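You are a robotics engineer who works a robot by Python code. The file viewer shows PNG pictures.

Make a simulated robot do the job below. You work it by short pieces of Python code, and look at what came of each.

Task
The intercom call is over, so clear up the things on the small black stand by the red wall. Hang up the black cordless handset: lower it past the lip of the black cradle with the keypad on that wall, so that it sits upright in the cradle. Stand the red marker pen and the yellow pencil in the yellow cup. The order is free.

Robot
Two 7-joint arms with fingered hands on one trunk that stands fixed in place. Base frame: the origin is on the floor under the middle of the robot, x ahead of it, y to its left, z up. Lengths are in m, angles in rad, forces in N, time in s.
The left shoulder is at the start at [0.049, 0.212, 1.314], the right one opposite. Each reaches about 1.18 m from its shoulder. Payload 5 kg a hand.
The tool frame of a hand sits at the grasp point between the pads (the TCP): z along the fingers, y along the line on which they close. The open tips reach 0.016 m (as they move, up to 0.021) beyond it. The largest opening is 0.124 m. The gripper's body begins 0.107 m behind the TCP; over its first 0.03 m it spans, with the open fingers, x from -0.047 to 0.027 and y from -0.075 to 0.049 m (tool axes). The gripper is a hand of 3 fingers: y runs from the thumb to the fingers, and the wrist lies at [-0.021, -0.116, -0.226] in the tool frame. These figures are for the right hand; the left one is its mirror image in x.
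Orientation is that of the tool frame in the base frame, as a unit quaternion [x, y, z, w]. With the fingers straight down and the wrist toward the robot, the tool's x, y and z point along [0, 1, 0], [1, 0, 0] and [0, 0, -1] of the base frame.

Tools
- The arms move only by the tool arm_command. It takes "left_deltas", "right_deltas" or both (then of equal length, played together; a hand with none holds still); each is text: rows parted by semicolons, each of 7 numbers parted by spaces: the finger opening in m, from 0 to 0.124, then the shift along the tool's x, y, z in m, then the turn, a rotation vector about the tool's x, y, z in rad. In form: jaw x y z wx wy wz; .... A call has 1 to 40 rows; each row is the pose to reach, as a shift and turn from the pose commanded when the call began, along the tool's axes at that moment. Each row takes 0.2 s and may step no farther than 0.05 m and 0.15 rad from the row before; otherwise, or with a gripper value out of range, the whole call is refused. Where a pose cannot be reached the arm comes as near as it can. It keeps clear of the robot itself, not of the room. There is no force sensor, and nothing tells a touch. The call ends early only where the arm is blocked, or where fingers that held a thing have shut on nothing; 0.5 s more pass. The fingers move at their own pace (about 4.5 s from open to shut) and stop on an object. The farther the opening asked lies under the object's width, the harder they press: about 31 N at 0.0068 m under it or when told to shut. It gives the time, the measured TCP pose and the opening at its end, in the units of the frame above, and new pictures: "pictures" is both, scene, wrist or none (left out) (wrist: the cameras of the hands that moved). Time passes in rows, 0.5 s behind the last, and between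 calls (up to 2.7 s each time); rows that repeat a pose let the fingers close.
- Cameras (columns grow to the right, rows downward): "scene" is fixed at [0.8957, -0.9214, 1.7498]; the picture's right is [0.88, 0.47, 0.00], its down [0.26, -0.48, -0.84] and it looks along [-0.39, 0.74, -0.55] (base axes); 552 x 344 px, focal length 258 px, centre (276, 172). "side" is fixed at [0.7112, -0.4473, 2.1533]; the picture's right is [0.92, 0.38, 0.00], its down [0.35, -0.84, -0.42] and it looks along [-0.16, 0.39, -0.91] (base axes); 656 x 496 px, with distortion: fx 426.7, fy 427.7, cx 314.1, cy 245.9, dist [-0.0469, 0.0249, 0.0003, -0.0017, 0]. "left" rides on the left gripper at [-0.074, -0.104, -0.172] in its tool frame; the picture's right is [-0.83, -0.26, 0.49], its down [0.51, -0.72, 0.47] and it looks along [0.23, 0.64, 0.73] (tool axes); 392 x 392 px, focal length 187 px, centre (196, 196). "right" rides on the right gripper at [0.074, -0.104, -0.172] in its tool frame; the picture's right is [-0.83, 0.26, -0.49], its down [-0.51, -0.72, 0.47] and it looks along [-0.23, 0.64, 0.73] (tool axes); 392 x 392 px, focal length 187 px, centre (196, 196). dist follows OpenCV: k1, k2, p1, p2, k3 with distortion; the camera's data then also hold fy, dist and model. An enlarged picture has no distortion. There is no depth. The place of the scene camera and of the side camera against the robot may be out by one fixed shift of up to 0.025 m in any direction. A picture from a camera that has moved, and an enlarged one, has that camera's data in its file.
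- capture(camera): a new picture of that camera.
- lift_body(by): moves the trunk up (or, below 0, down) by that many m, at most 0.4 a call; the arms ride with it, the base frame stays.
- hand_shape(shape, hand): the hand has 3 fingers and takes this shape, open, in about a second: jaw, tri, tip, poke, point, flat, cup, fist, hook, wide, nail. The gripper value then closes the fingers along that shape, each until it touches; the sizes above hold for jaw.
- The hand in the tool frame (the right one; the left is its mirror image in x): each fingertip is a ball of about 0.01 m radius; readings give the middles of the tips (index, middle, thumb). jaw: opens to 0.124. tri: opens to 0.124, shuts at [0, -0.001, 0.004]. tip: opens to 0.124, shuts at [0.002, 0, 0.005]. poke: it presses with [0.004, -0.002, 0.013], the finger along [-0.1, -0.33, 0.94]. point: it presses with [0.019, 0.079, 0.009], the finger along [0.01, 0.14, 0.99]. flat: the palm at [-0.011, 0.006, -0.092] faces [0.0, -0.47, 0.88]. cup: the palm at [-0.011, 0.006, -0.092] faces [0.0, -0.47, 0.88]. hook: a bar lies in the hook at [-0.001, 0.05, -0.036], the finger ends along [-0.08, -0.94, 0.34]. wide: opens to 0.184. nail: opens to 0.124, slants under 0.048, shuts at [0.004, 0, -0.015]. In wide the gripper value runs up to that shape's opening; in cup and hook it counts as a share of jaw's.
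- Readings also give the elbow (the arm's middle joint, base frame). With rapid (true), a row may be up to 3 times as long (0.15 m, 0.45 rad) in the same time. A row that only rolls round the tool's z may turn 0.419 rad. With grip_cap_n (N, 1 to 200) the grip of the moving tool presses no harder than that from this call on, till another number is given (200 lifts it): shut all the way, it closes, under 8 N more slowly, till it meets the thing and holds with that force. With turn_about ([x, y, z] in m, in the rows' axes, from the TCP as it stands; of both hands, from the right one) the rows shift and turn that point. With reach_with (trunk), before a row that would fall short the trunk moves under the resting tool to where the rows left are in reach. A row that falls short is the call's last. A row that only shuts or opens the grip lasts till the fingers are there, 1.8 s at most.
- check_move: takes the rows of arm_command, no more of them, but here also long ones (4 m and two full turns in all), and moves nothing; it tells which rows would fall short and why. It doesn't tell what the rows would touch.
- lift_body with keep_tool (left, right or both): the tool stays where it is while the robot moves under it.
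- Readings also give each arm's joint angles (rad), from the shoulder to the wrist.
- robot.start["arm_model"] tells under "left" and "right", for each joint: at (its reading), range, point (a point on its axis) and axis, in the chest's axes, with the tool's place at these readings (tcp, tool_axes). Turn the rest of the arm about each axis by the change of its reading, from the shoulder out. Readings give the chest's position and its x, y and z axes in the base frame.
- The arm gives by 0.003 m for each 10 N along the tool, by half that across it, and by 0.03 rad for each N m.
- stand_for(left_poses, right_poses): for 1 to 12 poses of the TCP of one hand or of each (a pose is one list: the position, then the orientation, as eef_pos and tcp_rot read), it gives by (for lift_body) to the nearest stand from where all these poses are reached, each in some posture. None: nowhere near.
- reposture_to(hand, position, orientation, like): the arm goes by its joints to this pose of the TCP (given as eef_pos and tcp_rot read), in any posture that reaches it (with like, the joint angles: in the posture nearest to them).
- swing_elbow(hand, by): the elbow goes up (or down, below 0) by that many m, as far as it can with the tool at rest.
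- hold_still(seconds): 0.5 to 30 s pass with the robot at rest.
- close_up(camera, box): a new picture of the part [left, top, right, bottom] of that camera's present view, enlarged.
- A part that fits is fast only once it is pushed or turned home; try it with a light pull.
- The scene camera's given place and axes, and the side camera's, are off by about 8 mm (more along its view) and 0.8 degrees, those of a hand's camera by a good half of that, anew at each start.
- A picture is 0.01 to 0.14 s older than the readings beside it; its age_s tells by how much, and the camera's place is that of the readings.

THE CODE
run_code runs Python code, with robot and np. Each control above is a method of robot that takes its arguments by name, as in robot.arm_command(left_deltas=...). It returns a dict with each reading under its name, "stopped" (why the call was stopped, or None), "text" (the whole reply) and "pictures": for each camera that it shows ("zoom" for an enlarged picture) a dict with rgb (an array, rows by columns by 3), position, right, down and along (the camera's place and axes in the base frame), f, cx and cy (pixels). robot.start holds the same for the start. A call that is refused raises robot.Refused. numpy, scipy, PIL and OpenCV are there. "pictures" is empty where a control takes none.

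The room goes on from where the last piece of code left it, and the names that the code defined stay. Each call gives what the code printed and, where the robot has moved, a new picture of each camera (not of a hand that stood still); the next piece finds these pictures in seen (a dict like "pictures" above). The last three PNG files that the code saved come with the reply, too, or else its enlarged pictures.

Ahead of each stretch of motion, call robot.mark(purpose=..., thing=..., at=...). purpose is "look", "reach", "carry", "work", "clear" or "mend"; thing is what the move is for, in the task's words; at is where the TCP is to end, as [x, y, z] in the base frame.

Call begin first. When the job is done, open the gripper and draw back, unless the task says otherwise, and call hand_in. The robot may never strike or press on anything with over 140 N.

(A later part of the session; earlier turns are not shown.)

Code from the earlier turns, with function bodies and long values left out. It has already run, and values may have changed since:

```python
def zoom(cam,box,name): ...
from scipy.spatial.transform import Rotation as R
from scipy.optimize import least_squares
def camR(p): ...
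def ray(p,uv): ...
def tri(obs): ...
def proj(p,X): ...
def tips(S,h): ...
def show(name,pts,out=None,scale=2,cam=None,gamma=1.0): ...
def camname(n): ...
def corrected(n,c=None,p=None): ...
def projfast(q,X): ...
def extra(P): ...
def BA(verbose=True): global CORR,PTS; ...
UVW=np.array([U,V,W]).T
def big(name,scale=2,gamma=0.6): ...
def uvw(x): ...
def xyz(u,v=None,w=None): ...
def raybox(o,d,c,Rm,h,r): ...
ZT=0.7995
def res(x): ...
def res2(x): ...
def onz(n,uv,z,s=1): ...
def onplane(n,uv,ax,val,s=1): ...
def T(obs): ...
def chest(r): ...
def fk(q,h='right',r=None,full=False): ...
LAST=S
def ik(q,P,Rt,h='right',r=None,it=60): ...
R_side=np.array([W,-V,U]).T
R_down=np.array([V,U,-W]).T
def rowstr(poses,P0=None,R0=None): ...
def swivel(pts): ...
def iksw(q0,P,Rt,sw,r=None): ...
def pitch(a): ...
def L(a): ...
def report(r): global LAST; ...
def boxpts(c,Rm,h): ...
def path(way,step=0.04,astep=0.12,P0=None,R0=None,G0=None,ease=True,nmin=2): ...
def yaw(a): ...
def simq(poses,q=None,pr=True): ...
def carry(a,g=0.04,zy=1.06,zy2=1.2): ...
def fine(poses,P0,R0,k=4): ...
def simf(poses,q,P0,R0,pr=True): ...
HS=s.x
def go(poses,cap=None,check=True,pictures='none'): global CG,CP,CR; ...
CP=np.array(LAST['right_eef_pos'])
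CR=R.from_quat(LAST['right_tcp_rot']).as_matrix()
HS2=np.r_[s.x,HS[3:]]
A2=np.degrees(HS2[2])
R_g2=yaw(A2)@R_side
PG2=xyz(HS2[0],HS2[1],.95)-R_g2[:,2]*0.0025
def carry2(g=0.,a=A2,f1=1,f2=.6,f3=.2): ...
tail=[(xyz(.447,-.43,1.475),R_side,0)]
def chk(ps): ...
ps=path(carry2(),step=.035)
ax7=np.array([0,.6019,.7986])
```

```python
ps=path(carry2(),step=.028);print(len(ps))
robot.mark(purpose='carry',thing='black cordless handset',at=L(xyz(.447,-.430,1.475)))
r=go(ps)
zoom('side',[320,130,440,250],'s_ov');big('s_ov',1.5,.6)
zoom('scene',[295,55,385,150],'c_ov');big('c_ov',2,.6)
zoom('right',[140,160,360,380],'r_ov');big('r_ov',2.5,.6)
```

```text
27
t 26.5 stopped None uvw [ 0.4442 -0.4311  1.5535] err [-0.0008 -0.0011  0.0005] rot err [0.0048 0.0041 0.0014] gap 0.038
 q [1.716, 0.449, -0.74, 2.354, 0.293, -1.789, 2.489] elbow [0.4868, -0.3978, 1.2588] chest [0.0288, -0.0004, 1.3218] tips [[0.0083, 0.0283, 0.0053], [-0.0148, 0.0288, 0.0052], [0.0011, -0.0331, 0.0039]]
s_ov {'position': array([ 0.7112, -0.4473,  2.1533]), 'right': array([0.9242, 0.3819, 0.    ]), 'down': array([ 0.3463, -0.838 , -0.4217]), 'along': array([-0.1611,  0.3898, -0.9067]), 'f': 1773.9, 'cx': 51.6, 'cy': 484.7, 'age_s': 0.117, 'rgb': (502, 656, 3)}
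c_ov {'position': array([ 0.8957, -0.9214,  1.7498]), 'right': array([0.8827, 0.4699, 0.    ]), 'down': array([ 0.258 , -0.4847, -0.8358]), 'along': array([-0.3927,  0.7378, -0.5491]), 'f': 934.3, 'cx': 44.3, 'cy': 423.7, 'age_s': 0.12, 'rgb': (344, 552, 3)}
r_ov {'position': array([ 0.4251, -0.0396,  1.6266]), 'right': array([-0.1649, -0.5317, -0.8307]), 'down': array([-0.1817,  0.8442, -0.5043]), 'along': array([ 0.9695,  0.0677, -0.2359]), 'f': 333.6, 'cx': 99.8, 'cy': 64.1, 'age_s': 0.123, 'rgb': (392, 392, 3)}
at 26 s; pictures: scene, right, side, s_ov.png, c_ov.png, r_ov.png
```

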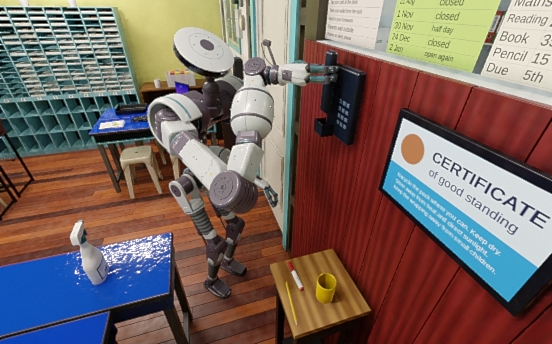

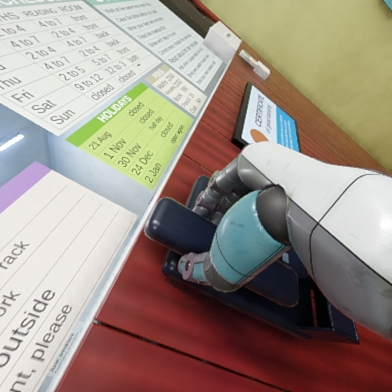

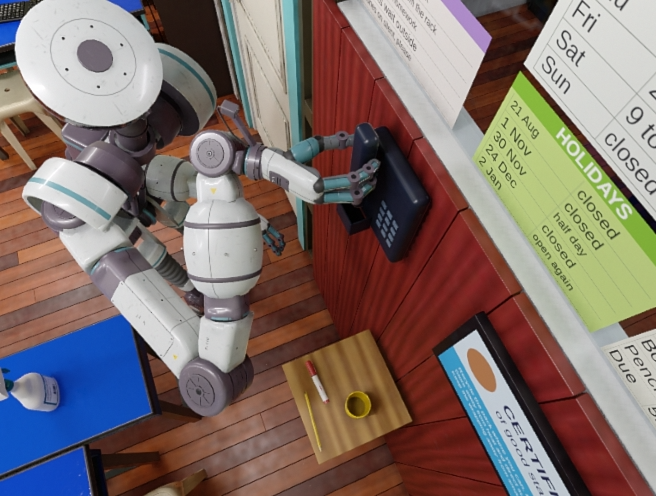

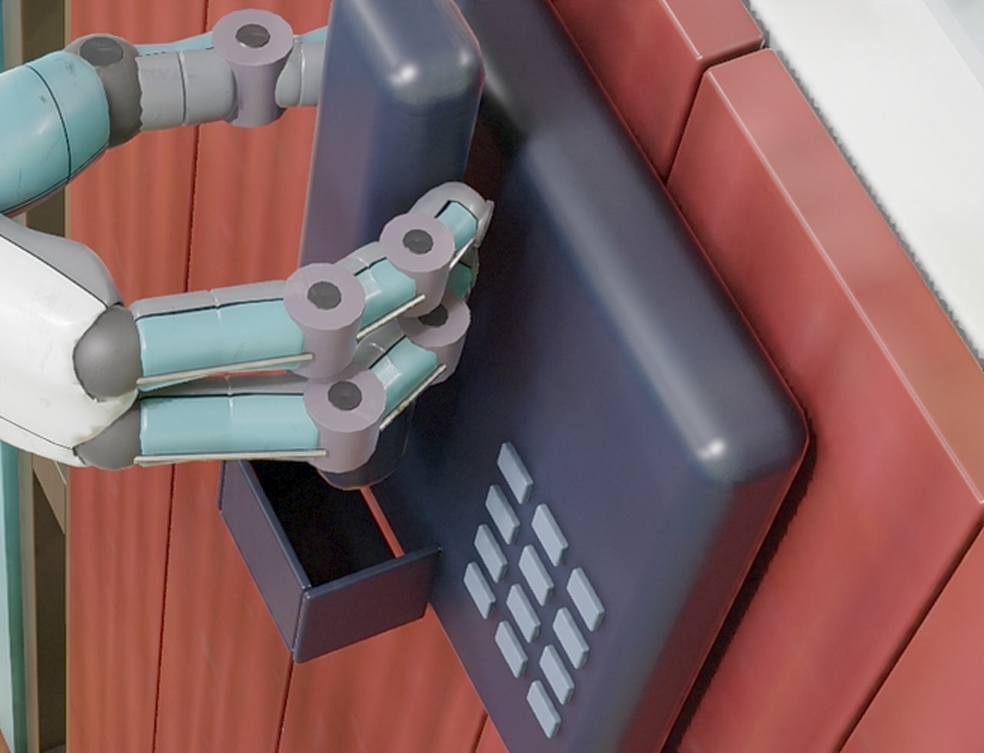

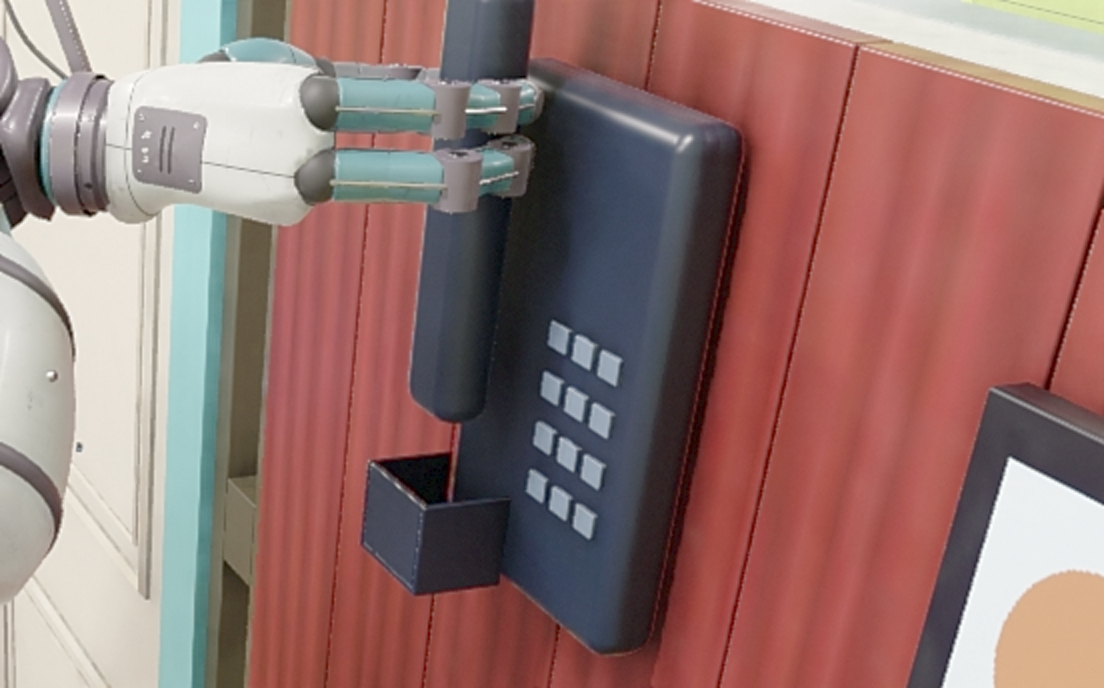

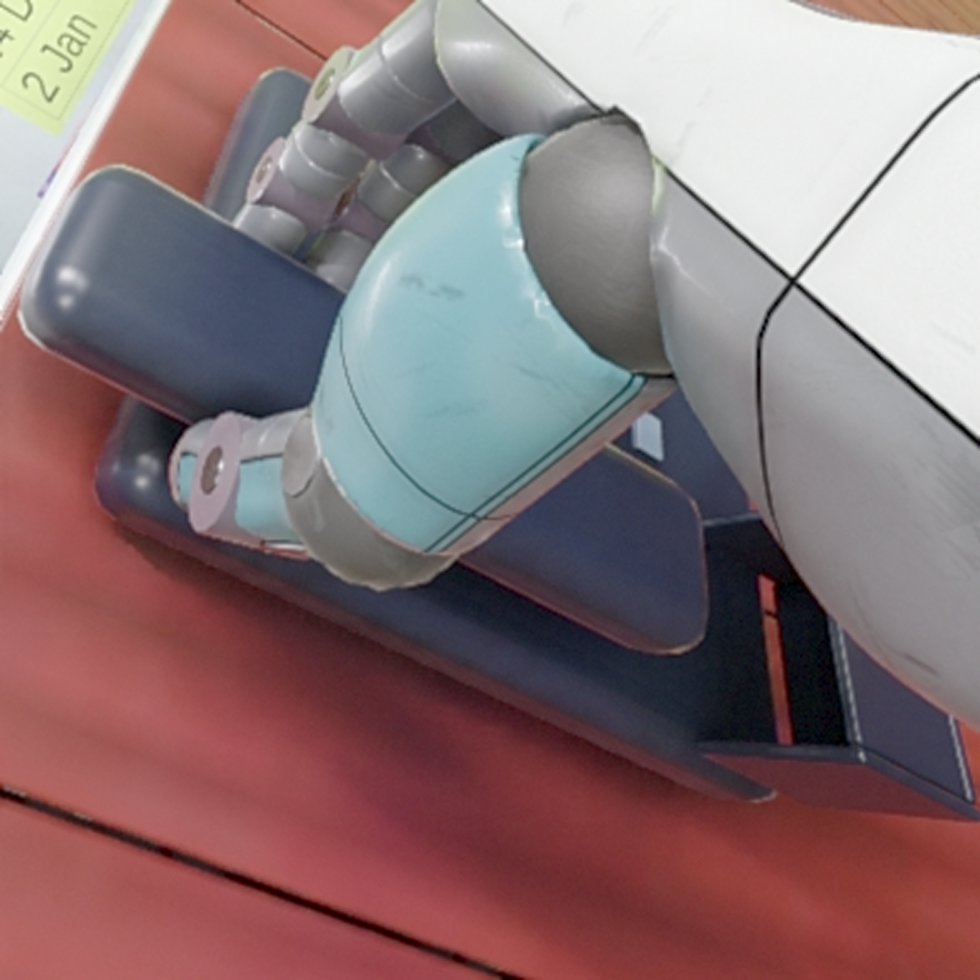

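```python
sil3=[('s_ov',1.5,[(329,10),(316,130),(301,255),(457,3),(483,60),(478,110),(466,175),(350,488),(385,478)]),
('c_ov',2,[(447,5),(441,65),(427,215),(418,310),(410,390),(455,422),(480,412),(495,330),(510,210),(533,5),(528,70)]),
('r_ov',2.5,[(112,166),(80,180),(21,305),(38,342),(180,418),(200,205),(330,283),(620,450),(690,495),(707,600),(668,654),(560,612),(470,566)])]
rays=[ray(corrected(n),np.array(uv)/s) for n,s,l in sil3 for uv in l]
def res6(x):
    Rm=UVW@R.from_rotvec(x[3:6]).as_matrix()
    return [raybox(o,d,xyz(x[:3]),Rm,HS[3:6]/2,HS[6]) for o,d in rays]
s=least_squares(res6,[.447,-.43,1.51,0.001,0.001,0.001],diff_step=1e-3,x_scale=[.01,.01,.01,.1,.1,.1]);print(s.x,np.round(np.array(s.fun)*1000,1))
print('foot',s.x[:3]+R.from_rotvec(s.x[3:]).apply([0,0,-HS[5]/2]))
print('pocket by hand cam: outFL',uvw(onz('r_ov',(864,760),1.37,2.5)),'inFL',uvw(onz('r_ov',(848,743),1.37,2.5)),'outBL',uvw(onz('r_ov',(697,754),1.37,2.5)),'right wall',uvw(onz('r_ov',(730,522),1.37,2.5)))
print('lipL tri',T([('s_pocket',(218.5,149.5)),('c_pocket',(181,116)),('r_ov',(864/2.5,760/2.5))]))
```

```text
[ 0.4461 -0.4294  1.5089  0.0015 -0.0018 -0.0085] [ 1.7  0.9  0.3  1.2  0.2  0.2  0.8 -1.2 -0.5  0.1 -0.  -0.8 -1.2 -1.2 -2.3 -0.4  0.8  0.6 -0.8  0.7 -0.5 -1.1 -1.5 -0.1  0.4  0.6  0.3  1.3  1.7  1.2  0.7
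  0.2  0.2]
foot [ 0.4463 -0.4293  1.4035]
pocket by hand cam: outFL [ 0.4204 -0.3944  1.37  ] inFL [ 0.4237 -0.3979  1.37  ] outBL [ 0.4685 -0.3932  1.37  ] right wall [ 0.4503 -0.4595  1.37  ]
lipL tri (array([ 0.4229, -0.3945,  1.3695]), [0.0009, 0.0015, 0.002])
at 26 s; pictures: none, as the robot has not moved
```

```python
ps=path([(xyz(.4485,-.4293,1.528),R_side,0),(xyz(.4485,-.4293,1.4735),R_side,0)],step=.012);print(len(ps))
r=go(ps)
zoom('side',[320,140,420,245],'s_in');big('s_in',1.5,.6)
zoom('scene',[295,65,375,150],'c_in');big('c_in',2,.6)
zoom('right',[140,160,360,380],'r_in');big('r_in',2.5,.6)
```

```text
9
t 28.5 stopped None uvw [ 0.4485 -0.4293  1.4728] err [ 0.      0.     -0.0007] rot err [0.0048 0.0041 0.0014] gap 0.0379
 q [1.581, 0.503, -0.831, 2.433, 0.162, -1.733, 2.548] elbow [0.4623, -0.4199, 1.2004] chest [0.0288, 0.0001, 1.322] tips [[0.0083, 0.0283, 0.0053], [-0.0148, 0.0288, 0.0052], [0.0011, -0.0331, 0.0039]]
s_in {'position': array([ 0.7112, -0.4473,  2.1533]), 'right': array([0.9242, 0.3819, 0.    ]), 'down': array([ 0.3463, -0.838 , -0.4217]), 'along': array([-0.1611,  0.3898, -0.9067]), 'f': 2029.3, 'cx': 60.3, 'cy': 505.6, 'age_s': 0.108, 'rgb': (502, 656, 3)}
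c_in {'position': array([ 0.8957, -0.9214,  1.7498]), 'right': array([0.8827, 0.4699, 0.    ]), 'down': array([ 0.258 , -0.4847, -0.8358]), 'along': array([-0.3927,  0.7378, -0.5491]), 'f': 1044.3, 'cx': 37.2, 'cy': 433.0, 'age_s': 0.112, 'rgb': (344, 552, 3)}
r_in {'position': array([ 0.4266, -0.036 ,  1.548 ]), 'right': array([-0.1665, -0.5335, -0.8292]), 'down': array([-0.182 ,  0.8432, -0.5059]), 'along': array([ 0.9691,  0.0667, -0.2375]), 'f': 333.6, 'cx': 99.8, 'cy': 64.1, 'age_s': 0.115, 'rgb': (392, 392, 3)}
at 29 s; pictures: scene, right, side, s_in.png, c_in.png, r_in.png
```

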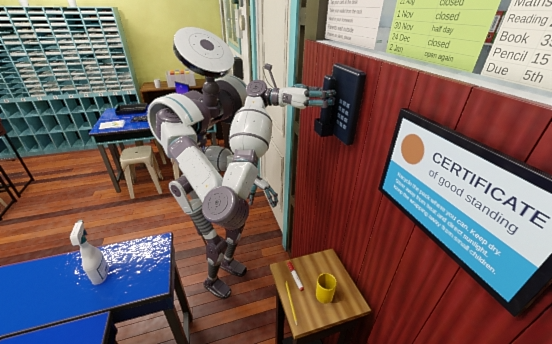

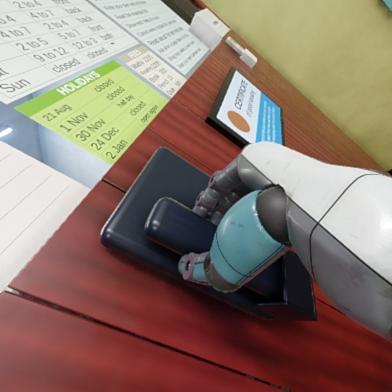

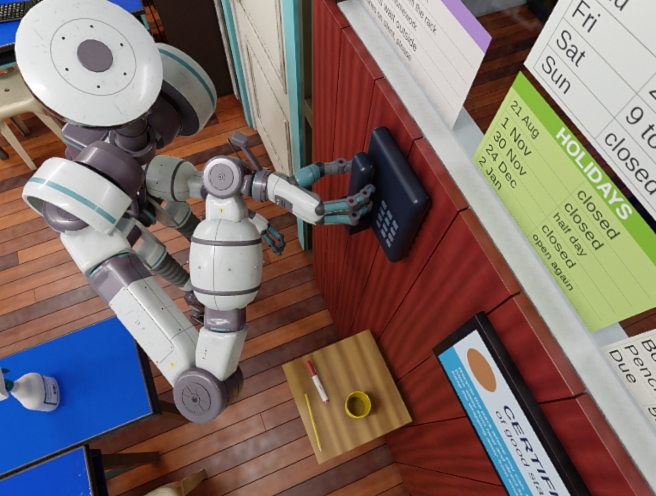

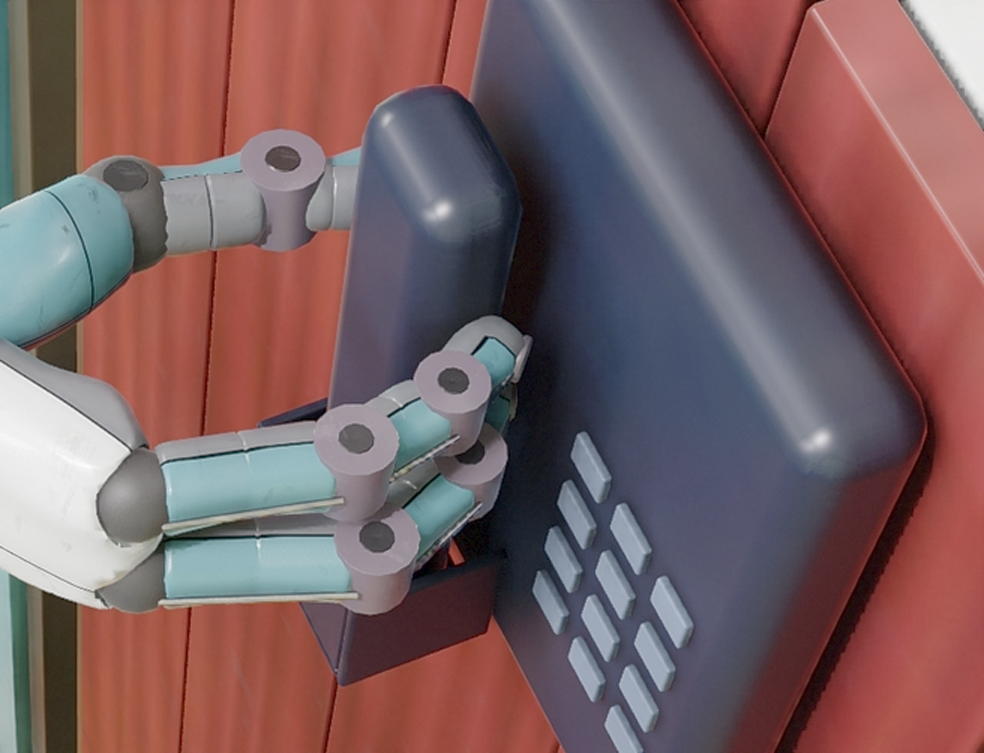

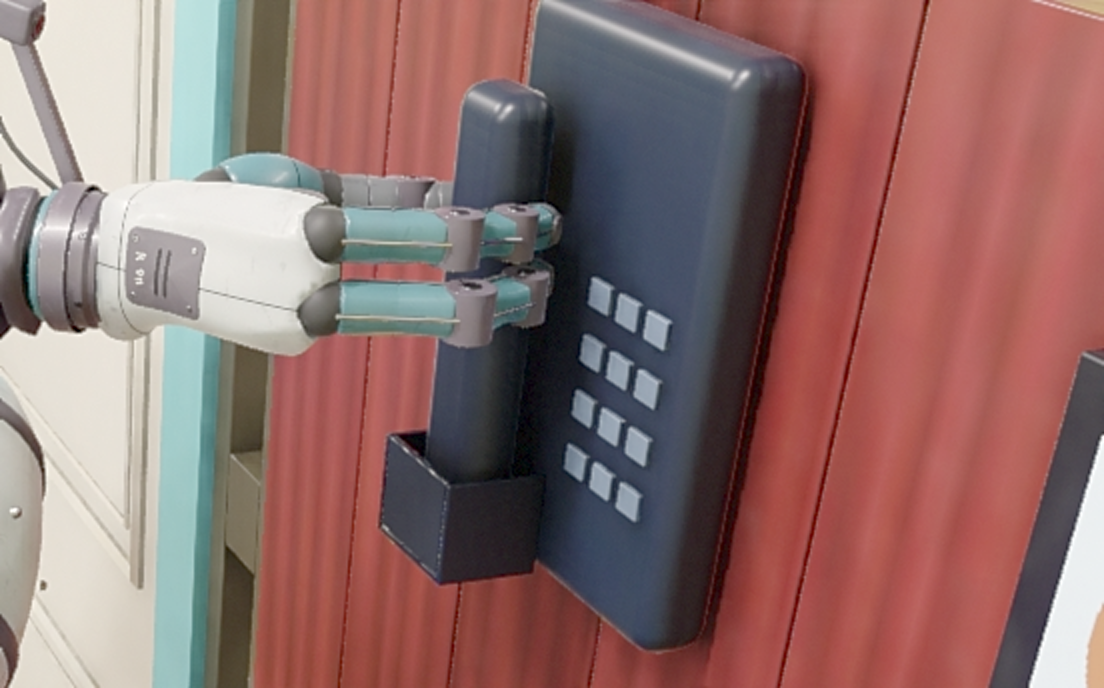

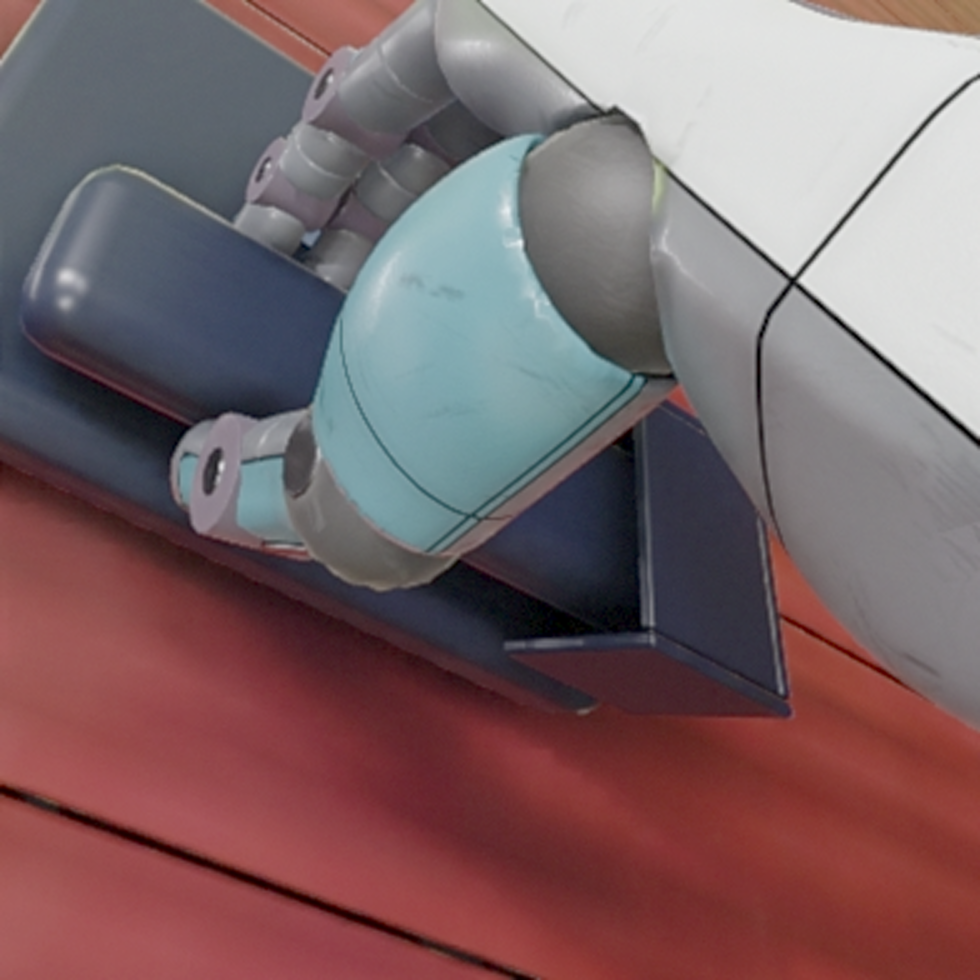

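```python
def slerp(Ra,Rb,s_): return Ra@R.from_rotvec(R.from_matrix(Ra.T@Rb).as_rotvec()*s_).as_matrix()
M0=np.array([.2687,-.590]);M1=np.array([.2757,-.7277])
aM=np.degrees(np.arctan2(M1[0]-M0[0],M0[1]-M1[1]));R_m=yaw(aM)@R_down;print(aM,uvw(R_m[:,0]),(M0-M1)/np.linalg.norm(M0-M1))
g=.07
back=path([(xyz(.405,-.433,1.505),R_side,g),(xyz(.385,-.48,1.505),R_side,g),(xyz(.35,-.60,1.45),R_side,g)],step=.025,G0=g)
for p in back: print(uvw(p[0]))
dn=path([(xyz(.31,-.69,1.22),slerp(R_side,R_m,.3),.03),(xyz(.275,-.66,.95),slerp(R_side,R_m,.9),.03),(xyz(.271,-.64,.86),R_m,.03)],P0=back[-1][0],R0=back[-1][1],G0=g)
print(len(back),len(dn),chk(back+dn))
```

```text
2.9101344048142113 [-0.0508  0.9987  0.    ] [-0.0508  0.9987]
[ 0.4405 -0.4294  1.4806]
[ 0.4257 -0.4301  1.4933]
[ 0.4081 -0.4323  1.5045]
[ 0.3964 -0.4443  1.505 ]
[ 0.3877 -0.4715  1.505 ]
[ 0.38   -0.4942  1.5041]
[ 0.3727 -0.5158  1.4994]
[ 0.3658 -0.5372  1.4911]
[ 0.3597 -0.5584  1.4798]
[ 0.3544 -0.5794  1.4659]
[ 0.3513 -0.5932  1.4555]
[ 0.35 -0.6   1.45]
12 22 every row is in reach
at 29 s; pictures: scene, side
```

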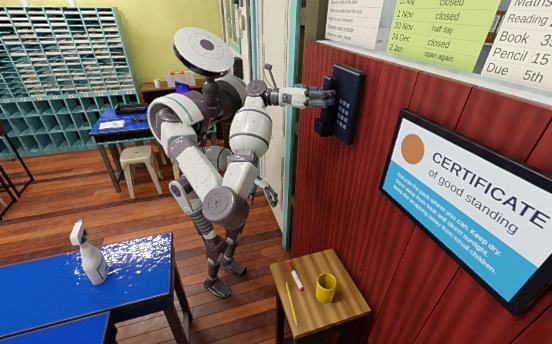

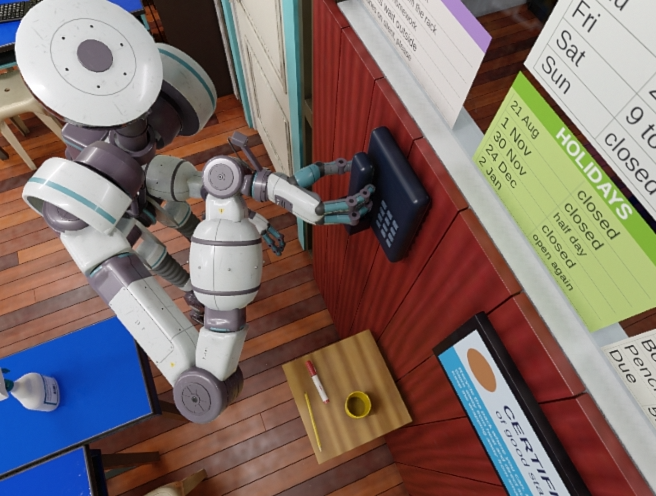

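```python
robot.mark(purpose='clear',thing='black cordless handset',at=L(back[-1][0]))
r=go([(CP,CR,.07)])
zoom('scene',[295,65,375,150],'c_in');big('c_in',2,.6)
zoom('right',[140,160,360,380],'r_in');big('r_in',2.5,.6)
```

```text
t 30.1 stopped None uvw [ 0.4484 -0.4286  1.4735] err [-0.0001  0.0007  0.    ] rot err [0.0035 0.0047 0.0027] gap 0.0677
 q [1.583, 0.501, -0.831, 2.433, 0.164, -1.733, 2.546] elbow [0.4638, -0.4183, 1.201] chest [0.0287, -0.0, 1.322] tips [[0.0081, 0.0439, 0.0051], [-0.0147, 0.0443, 0.0047], [0.0001, -0.0458, 0.0043]]
c_in {'position': array([ 0.8957, -0.9214,  1.7498]), 'right': array([0.8827, 0.4699, 0.    ]), 'down': array([ 0.258 , -0.4847, -0.8358]), 'along': array([-0.3927,  0.7378, -0.5491]), 'f': 1044.3, 'cx': 37.2, 'cy': 433.0, 'age_s': 0.118, 'rgb': (344, 552, 3)}
r_in {'position': array([ 0.4273, -0.0351,  1.5479]), 'right': array([-0.1649, -0.5339, -0.8293]), 'down': array([-0.1821,  0.8428, -0.5064]), 'along': array([ 0.9693,  0.0675, -0.2363]), 'f': 333.6, 'cx': 99.8, 'cy': 64.1, 'age_s': 0.121, 'rgb': (392, 392, 3)}
at 30 s; pictures: scene, right, side, c_in.png, r_in.png
```

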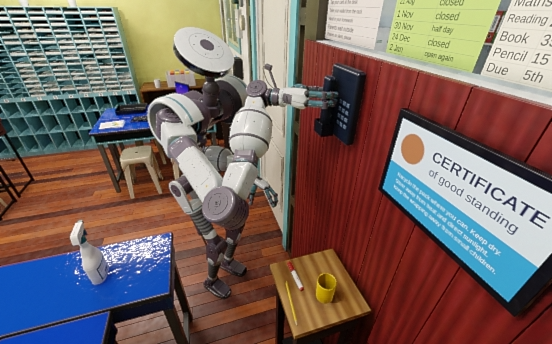

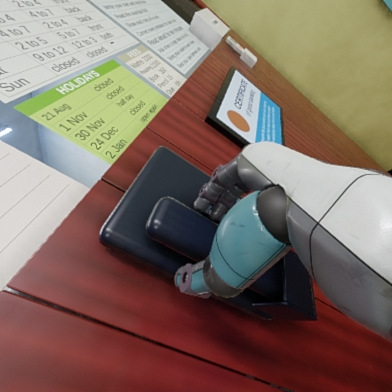

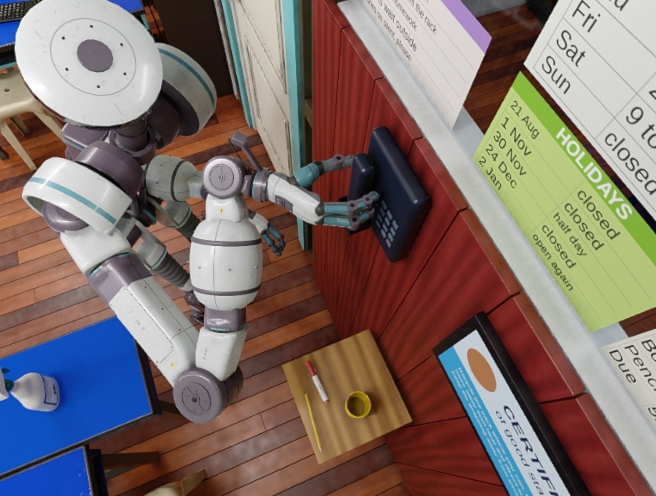

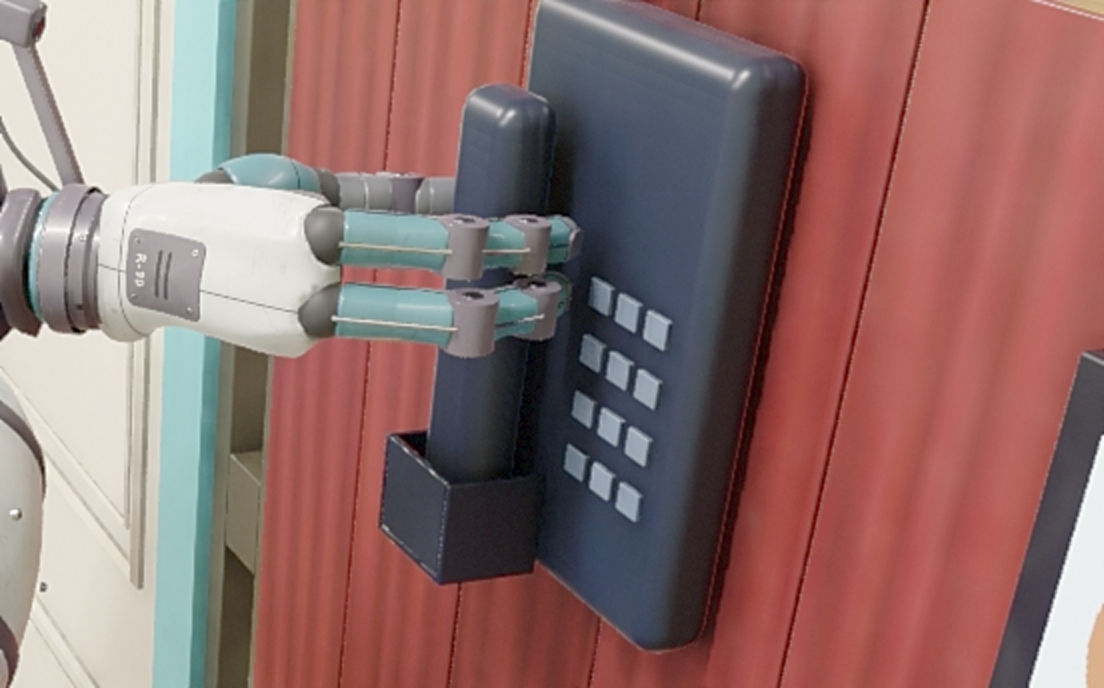

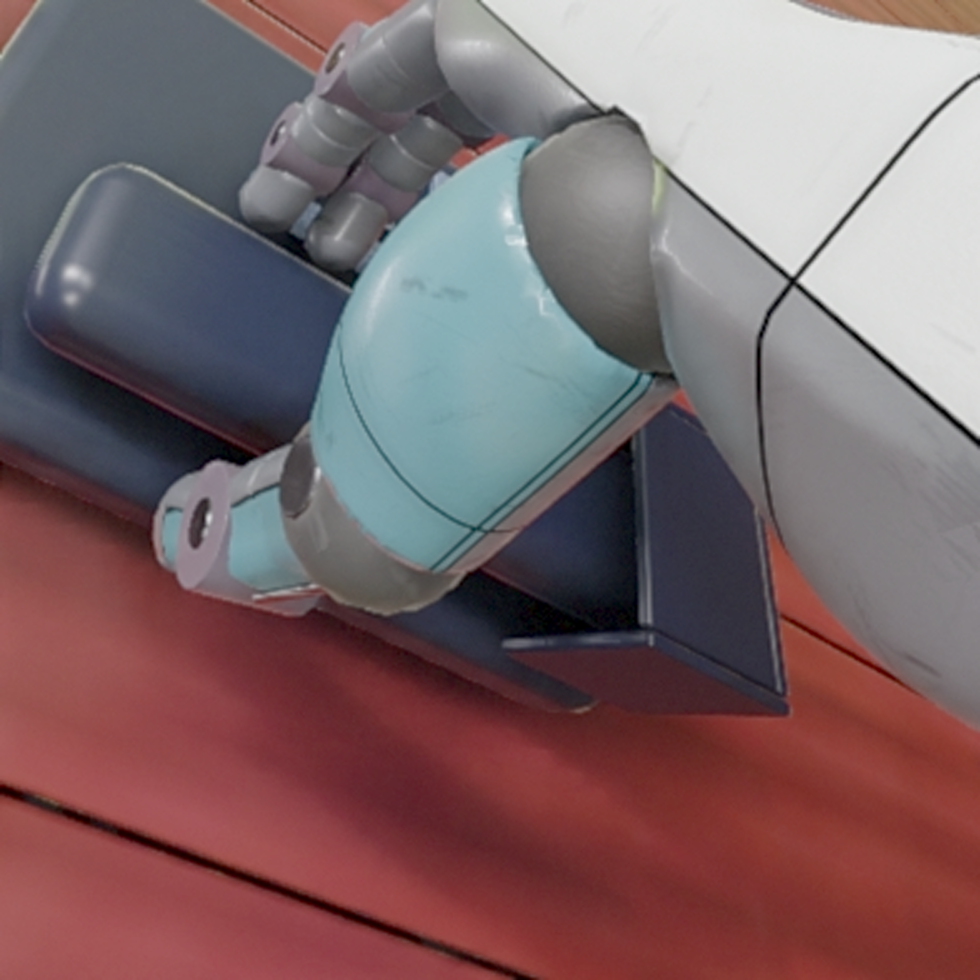

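```python
r=go(back)
def mk(v): 
    s_=(v-M0[1])/(M1[1]-M0[1]);return M0+(M1-M0)*s_
gm=mk(-.645);Pm=xyz(gm[0],gm[1],.84)-R_m[:,0]*.004
robot.mark(purpose='reach',thing='red marker pen',at=L([Pm[0],Pm[1],.80]))
r=robot.hand_shape(shape='nail',hand='right');report(r);CG=.124
g=.028
dn=path([(xyz(.31,-.69,1.22),slerp(R_side,R_m,.3),g),(xyz(.275,-.66,.95),slerp(R_side,R_m,.9),g),(Pm,R_m,g)],G0=g)
r=go(dn)
zoom('side',[265,325,350,410],'s_mk');show('s_mk',tips(LAST,'right'),cam=corrected('s_mk'),scale=1.5)
zoom('left',[275,20,375,120],'l_mk');show('l_mk',tips(LAST,'right'),cam=corrected('l_mk'),scale=2.5,gamma=.7)
zoom('right',[140,170,280,310],'r_mk');show('r_mk',tips(LAST,'right')+[xyz(*mk(v),.8085) for v in np.linspace(-.59,-.7277,11)],cam=corrected('r_mk'),scale=2.5,gamma=.7)
```

```text
t 33.0 stopped None uvw [ 0.3501 -0.6003  1.4513] err [ 0.0001 -0.0003  0.0013] rot err [0.0035 0.0047 0.0027] gap 0.0676
 q [1.271, 0.932, -0.48, 2.398, 0.407, -1.255, 2.464] elbow [0.3057, -0.5859, 1.1615] chest [0.0288, -0.0001, 1.3221] tips [[0.0081, 0.0439, 0.0051], [-0.0147, 0.0443, 0.0047], [0.0001, -0.0458, 0.0043]]
t 33.9 stopped None uvw [ 0.3499 -0.6003  1.4513] err [-0.0001 -0.0003  0.0013] rot err [0.0035 0.0047 0.0027] gap 0.1188
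 q [1.271, 0.932, -0.48, 2.398, 0.407, -1.255, 2.464] elbow [0.3057, -0.5859, 1.1615] chest [0.0286, -0.0, 1.322] tips [[0.0001, 0.0704, 0.0037], [-0.0126, -0.0038, -0.0532], [-0.0008, -0.0725, 0.0022]]
t 38.8 stopped None uvw [ 0.2701 -0.6479  0.8406] err [-0.0016  0.0011  0.0006] rot err [0.0018 0.0008 0.0044] gap 0.028
 q [1.295, 1.121, -1.346, 1.84, 1.335, -0.688, -0.168] elbow [0.2501, -0.6299, 1.1836] chest [0.0288, 0.0001, 1.3222] tips [[0.0045, 0.0243, -0.0137], [-0.0134, -0.0043, -0.0566], [0.0028, -0.0254, -0.0161]]
s_mk {'position': array([ 0.7112, -0.4473,  2.1533]), 'right': array([0.9242, 0.3819, 0.    ]), 'down': array([ 0.3463, -0.838 , -0.4217]), 'along': array([-0.1611,  0.3898, -0.9067]), 'f': 2494.9, 'cx': 366.0, 'cy': -461.9, 'age_s': 0.105, 'rgb': (502, 656, 3)}
l_mk {'position': array([0.1698, 0.0281, 0.96  ]), 'right': array([-0.0795, -0.9627, -0.2588]), 'down': array([-0.633 ,  0.2493, -0.7329]), 'along': array([ 0.77  ,  0.1055, -0.6292]), 'f': 733.9, 'cx': -309.7, 'cy': 689.9, 'age_s': 0.098, 'rgb': (392, 392, 3)}
r_mk {'position': array([ 0.5254, -0.2963,  1.0116]), 'right': array([ 0.7954, -0.3571,  0.4898]), 'down': array([-0.1044, -0.8766, -0.4697]), 'along': array([ 0.5971,  0.3225, -0.7345]), 'f': 524.2, 'cx': 156.8, 'cy': 72.8, 'age_s': 0.111, 'rgb': (392, 392, 3)}
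at 39 s; pictures: scene, right, side, s_mk.png, l_mk.png, r_mk.png
```

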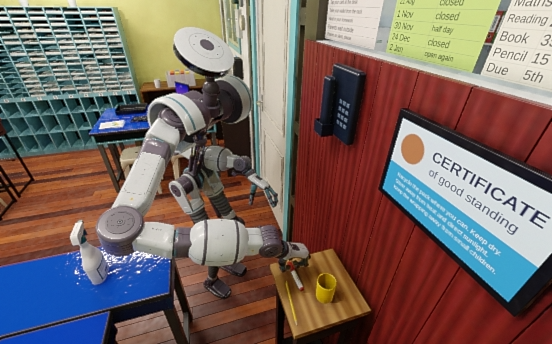

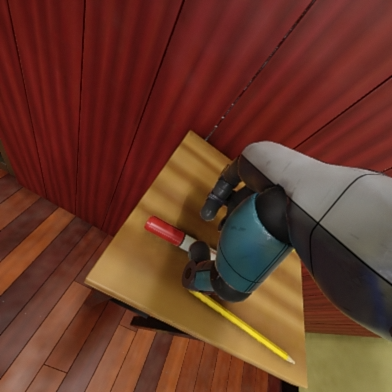

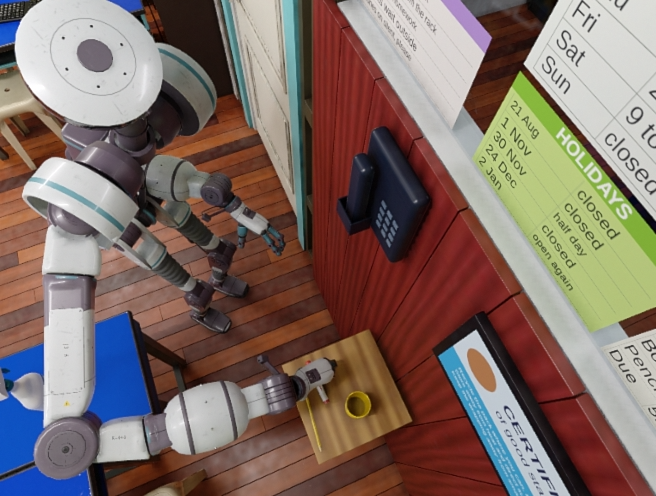

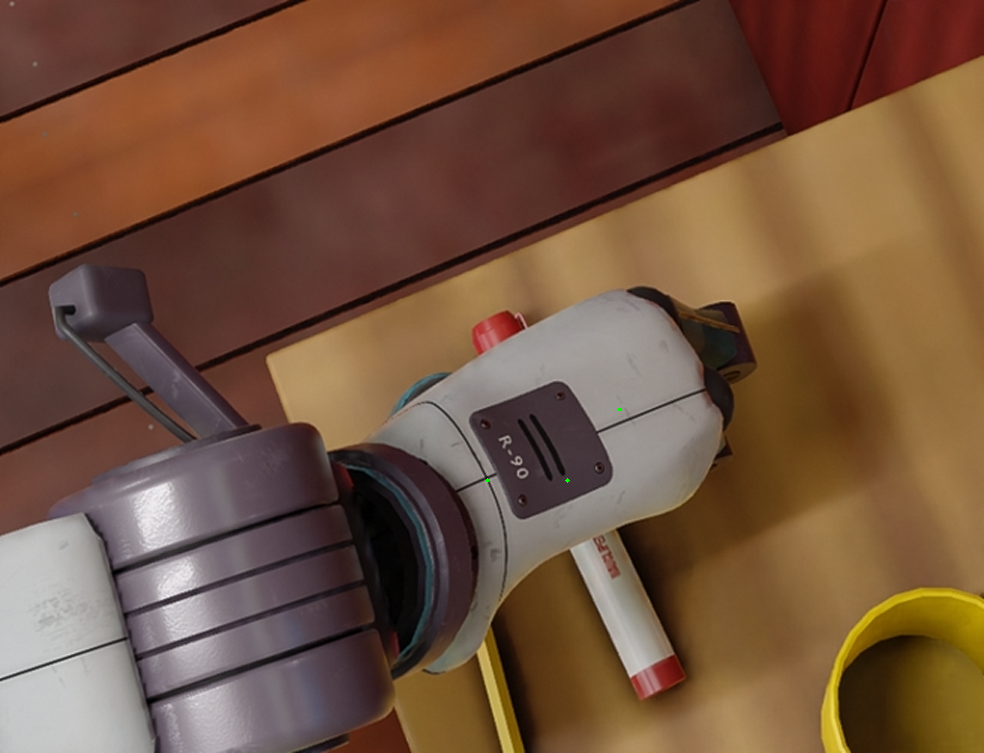

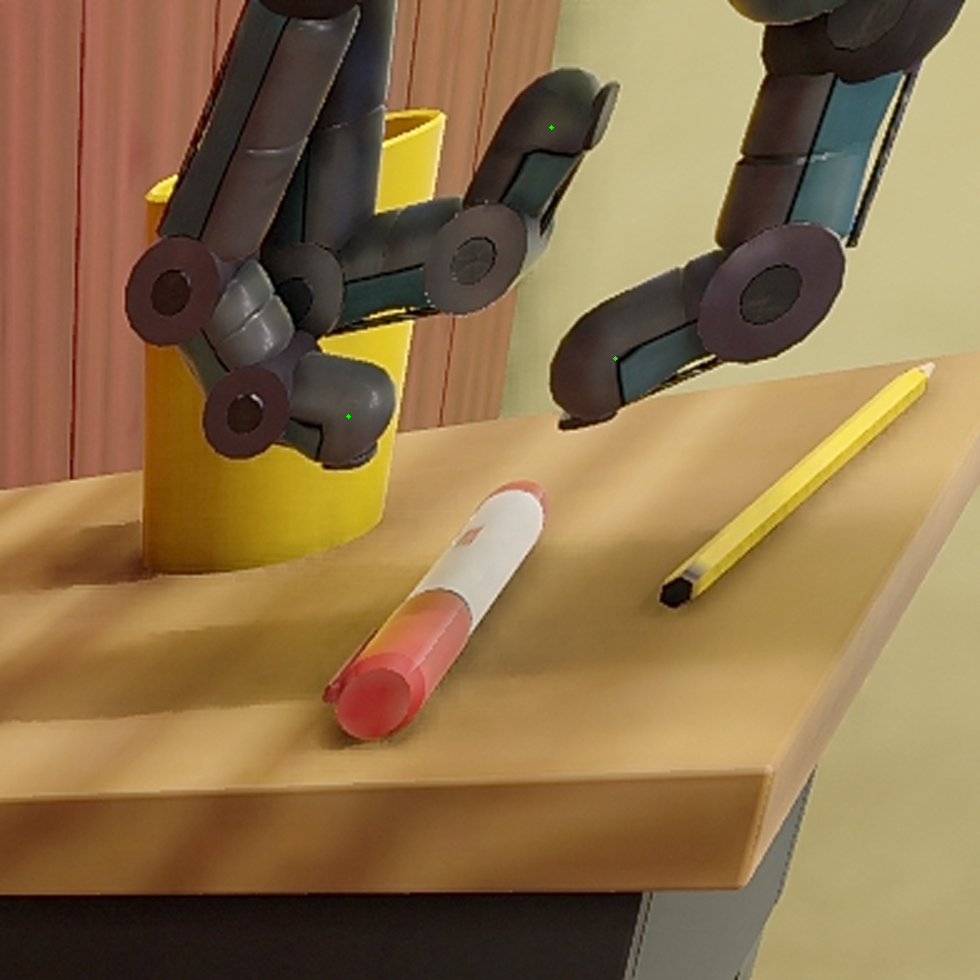

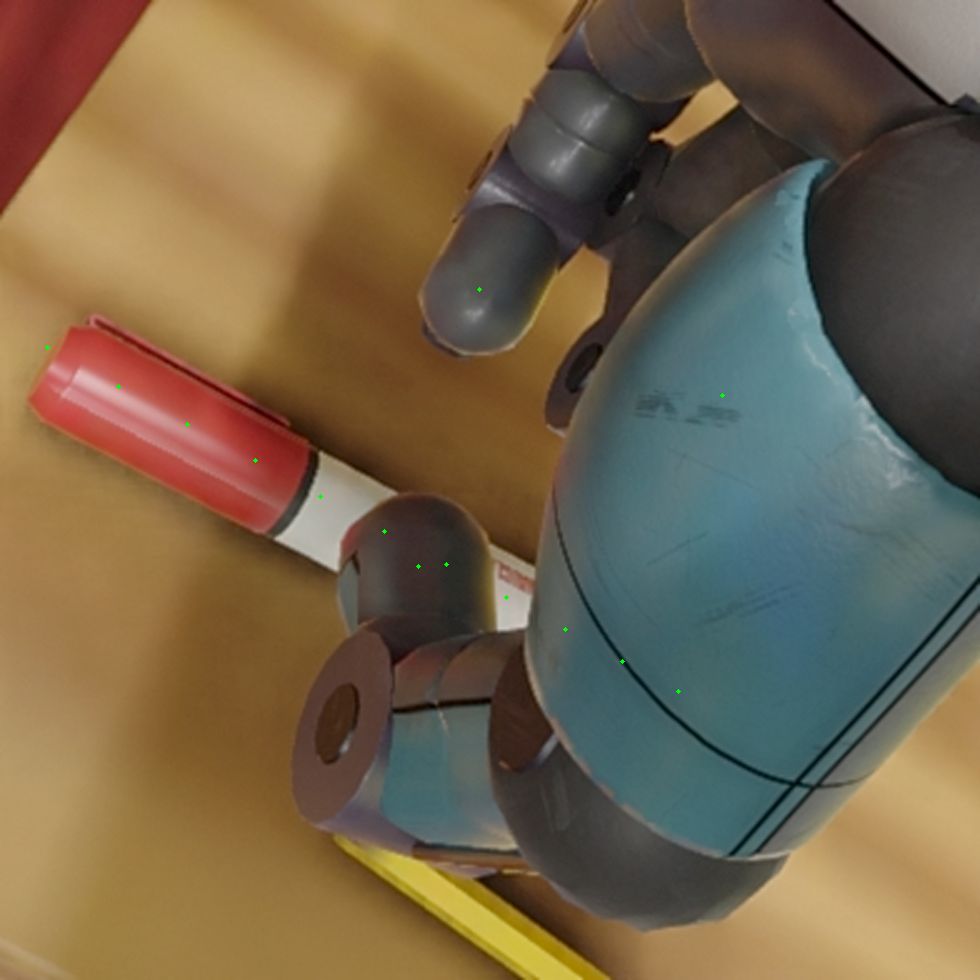

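```python
zoom('right',[70,115,250,295],'r_c1');big('r_c1',2.5,.7)
zoom('right',[180,262,310,392],'r_c2');big('r_c2',2.5,.7)
TL=tips(LAST,'right')
```

```text
r_c1 {'position': array([ 0.5254, -0.2963,  1.0116]), 'right': array([ 0.7954, -0.3571,  0.4898]), 'down': array([-0.1044, -0.8766, -0.4697]), 'along': array([ 0.5971,  0.3225, -0.7345]), 'f': 407.7, 'cx': 274.4, 'cy': 176.4, 'age_s': 0.111, 'rgb': (392, 392, 3)}
r_c2 {'position': array([ 0.5254, -0.2963,  1.0116]), 'right': array([ 0.7954, -0.3571,  0.4898]), 'down': array([-0.1044, -0.8766, -0.4697]), 'along': array([ 0.5971,  0.3225, -0.7345]), 'f': 564.5, 'cx': 48.2, 'cy': -199.0, 'age_s': 0.111, 'rgb': (392, 392, 3)}
at 39 s; pictures: r_c1.png, r_c2.png
```

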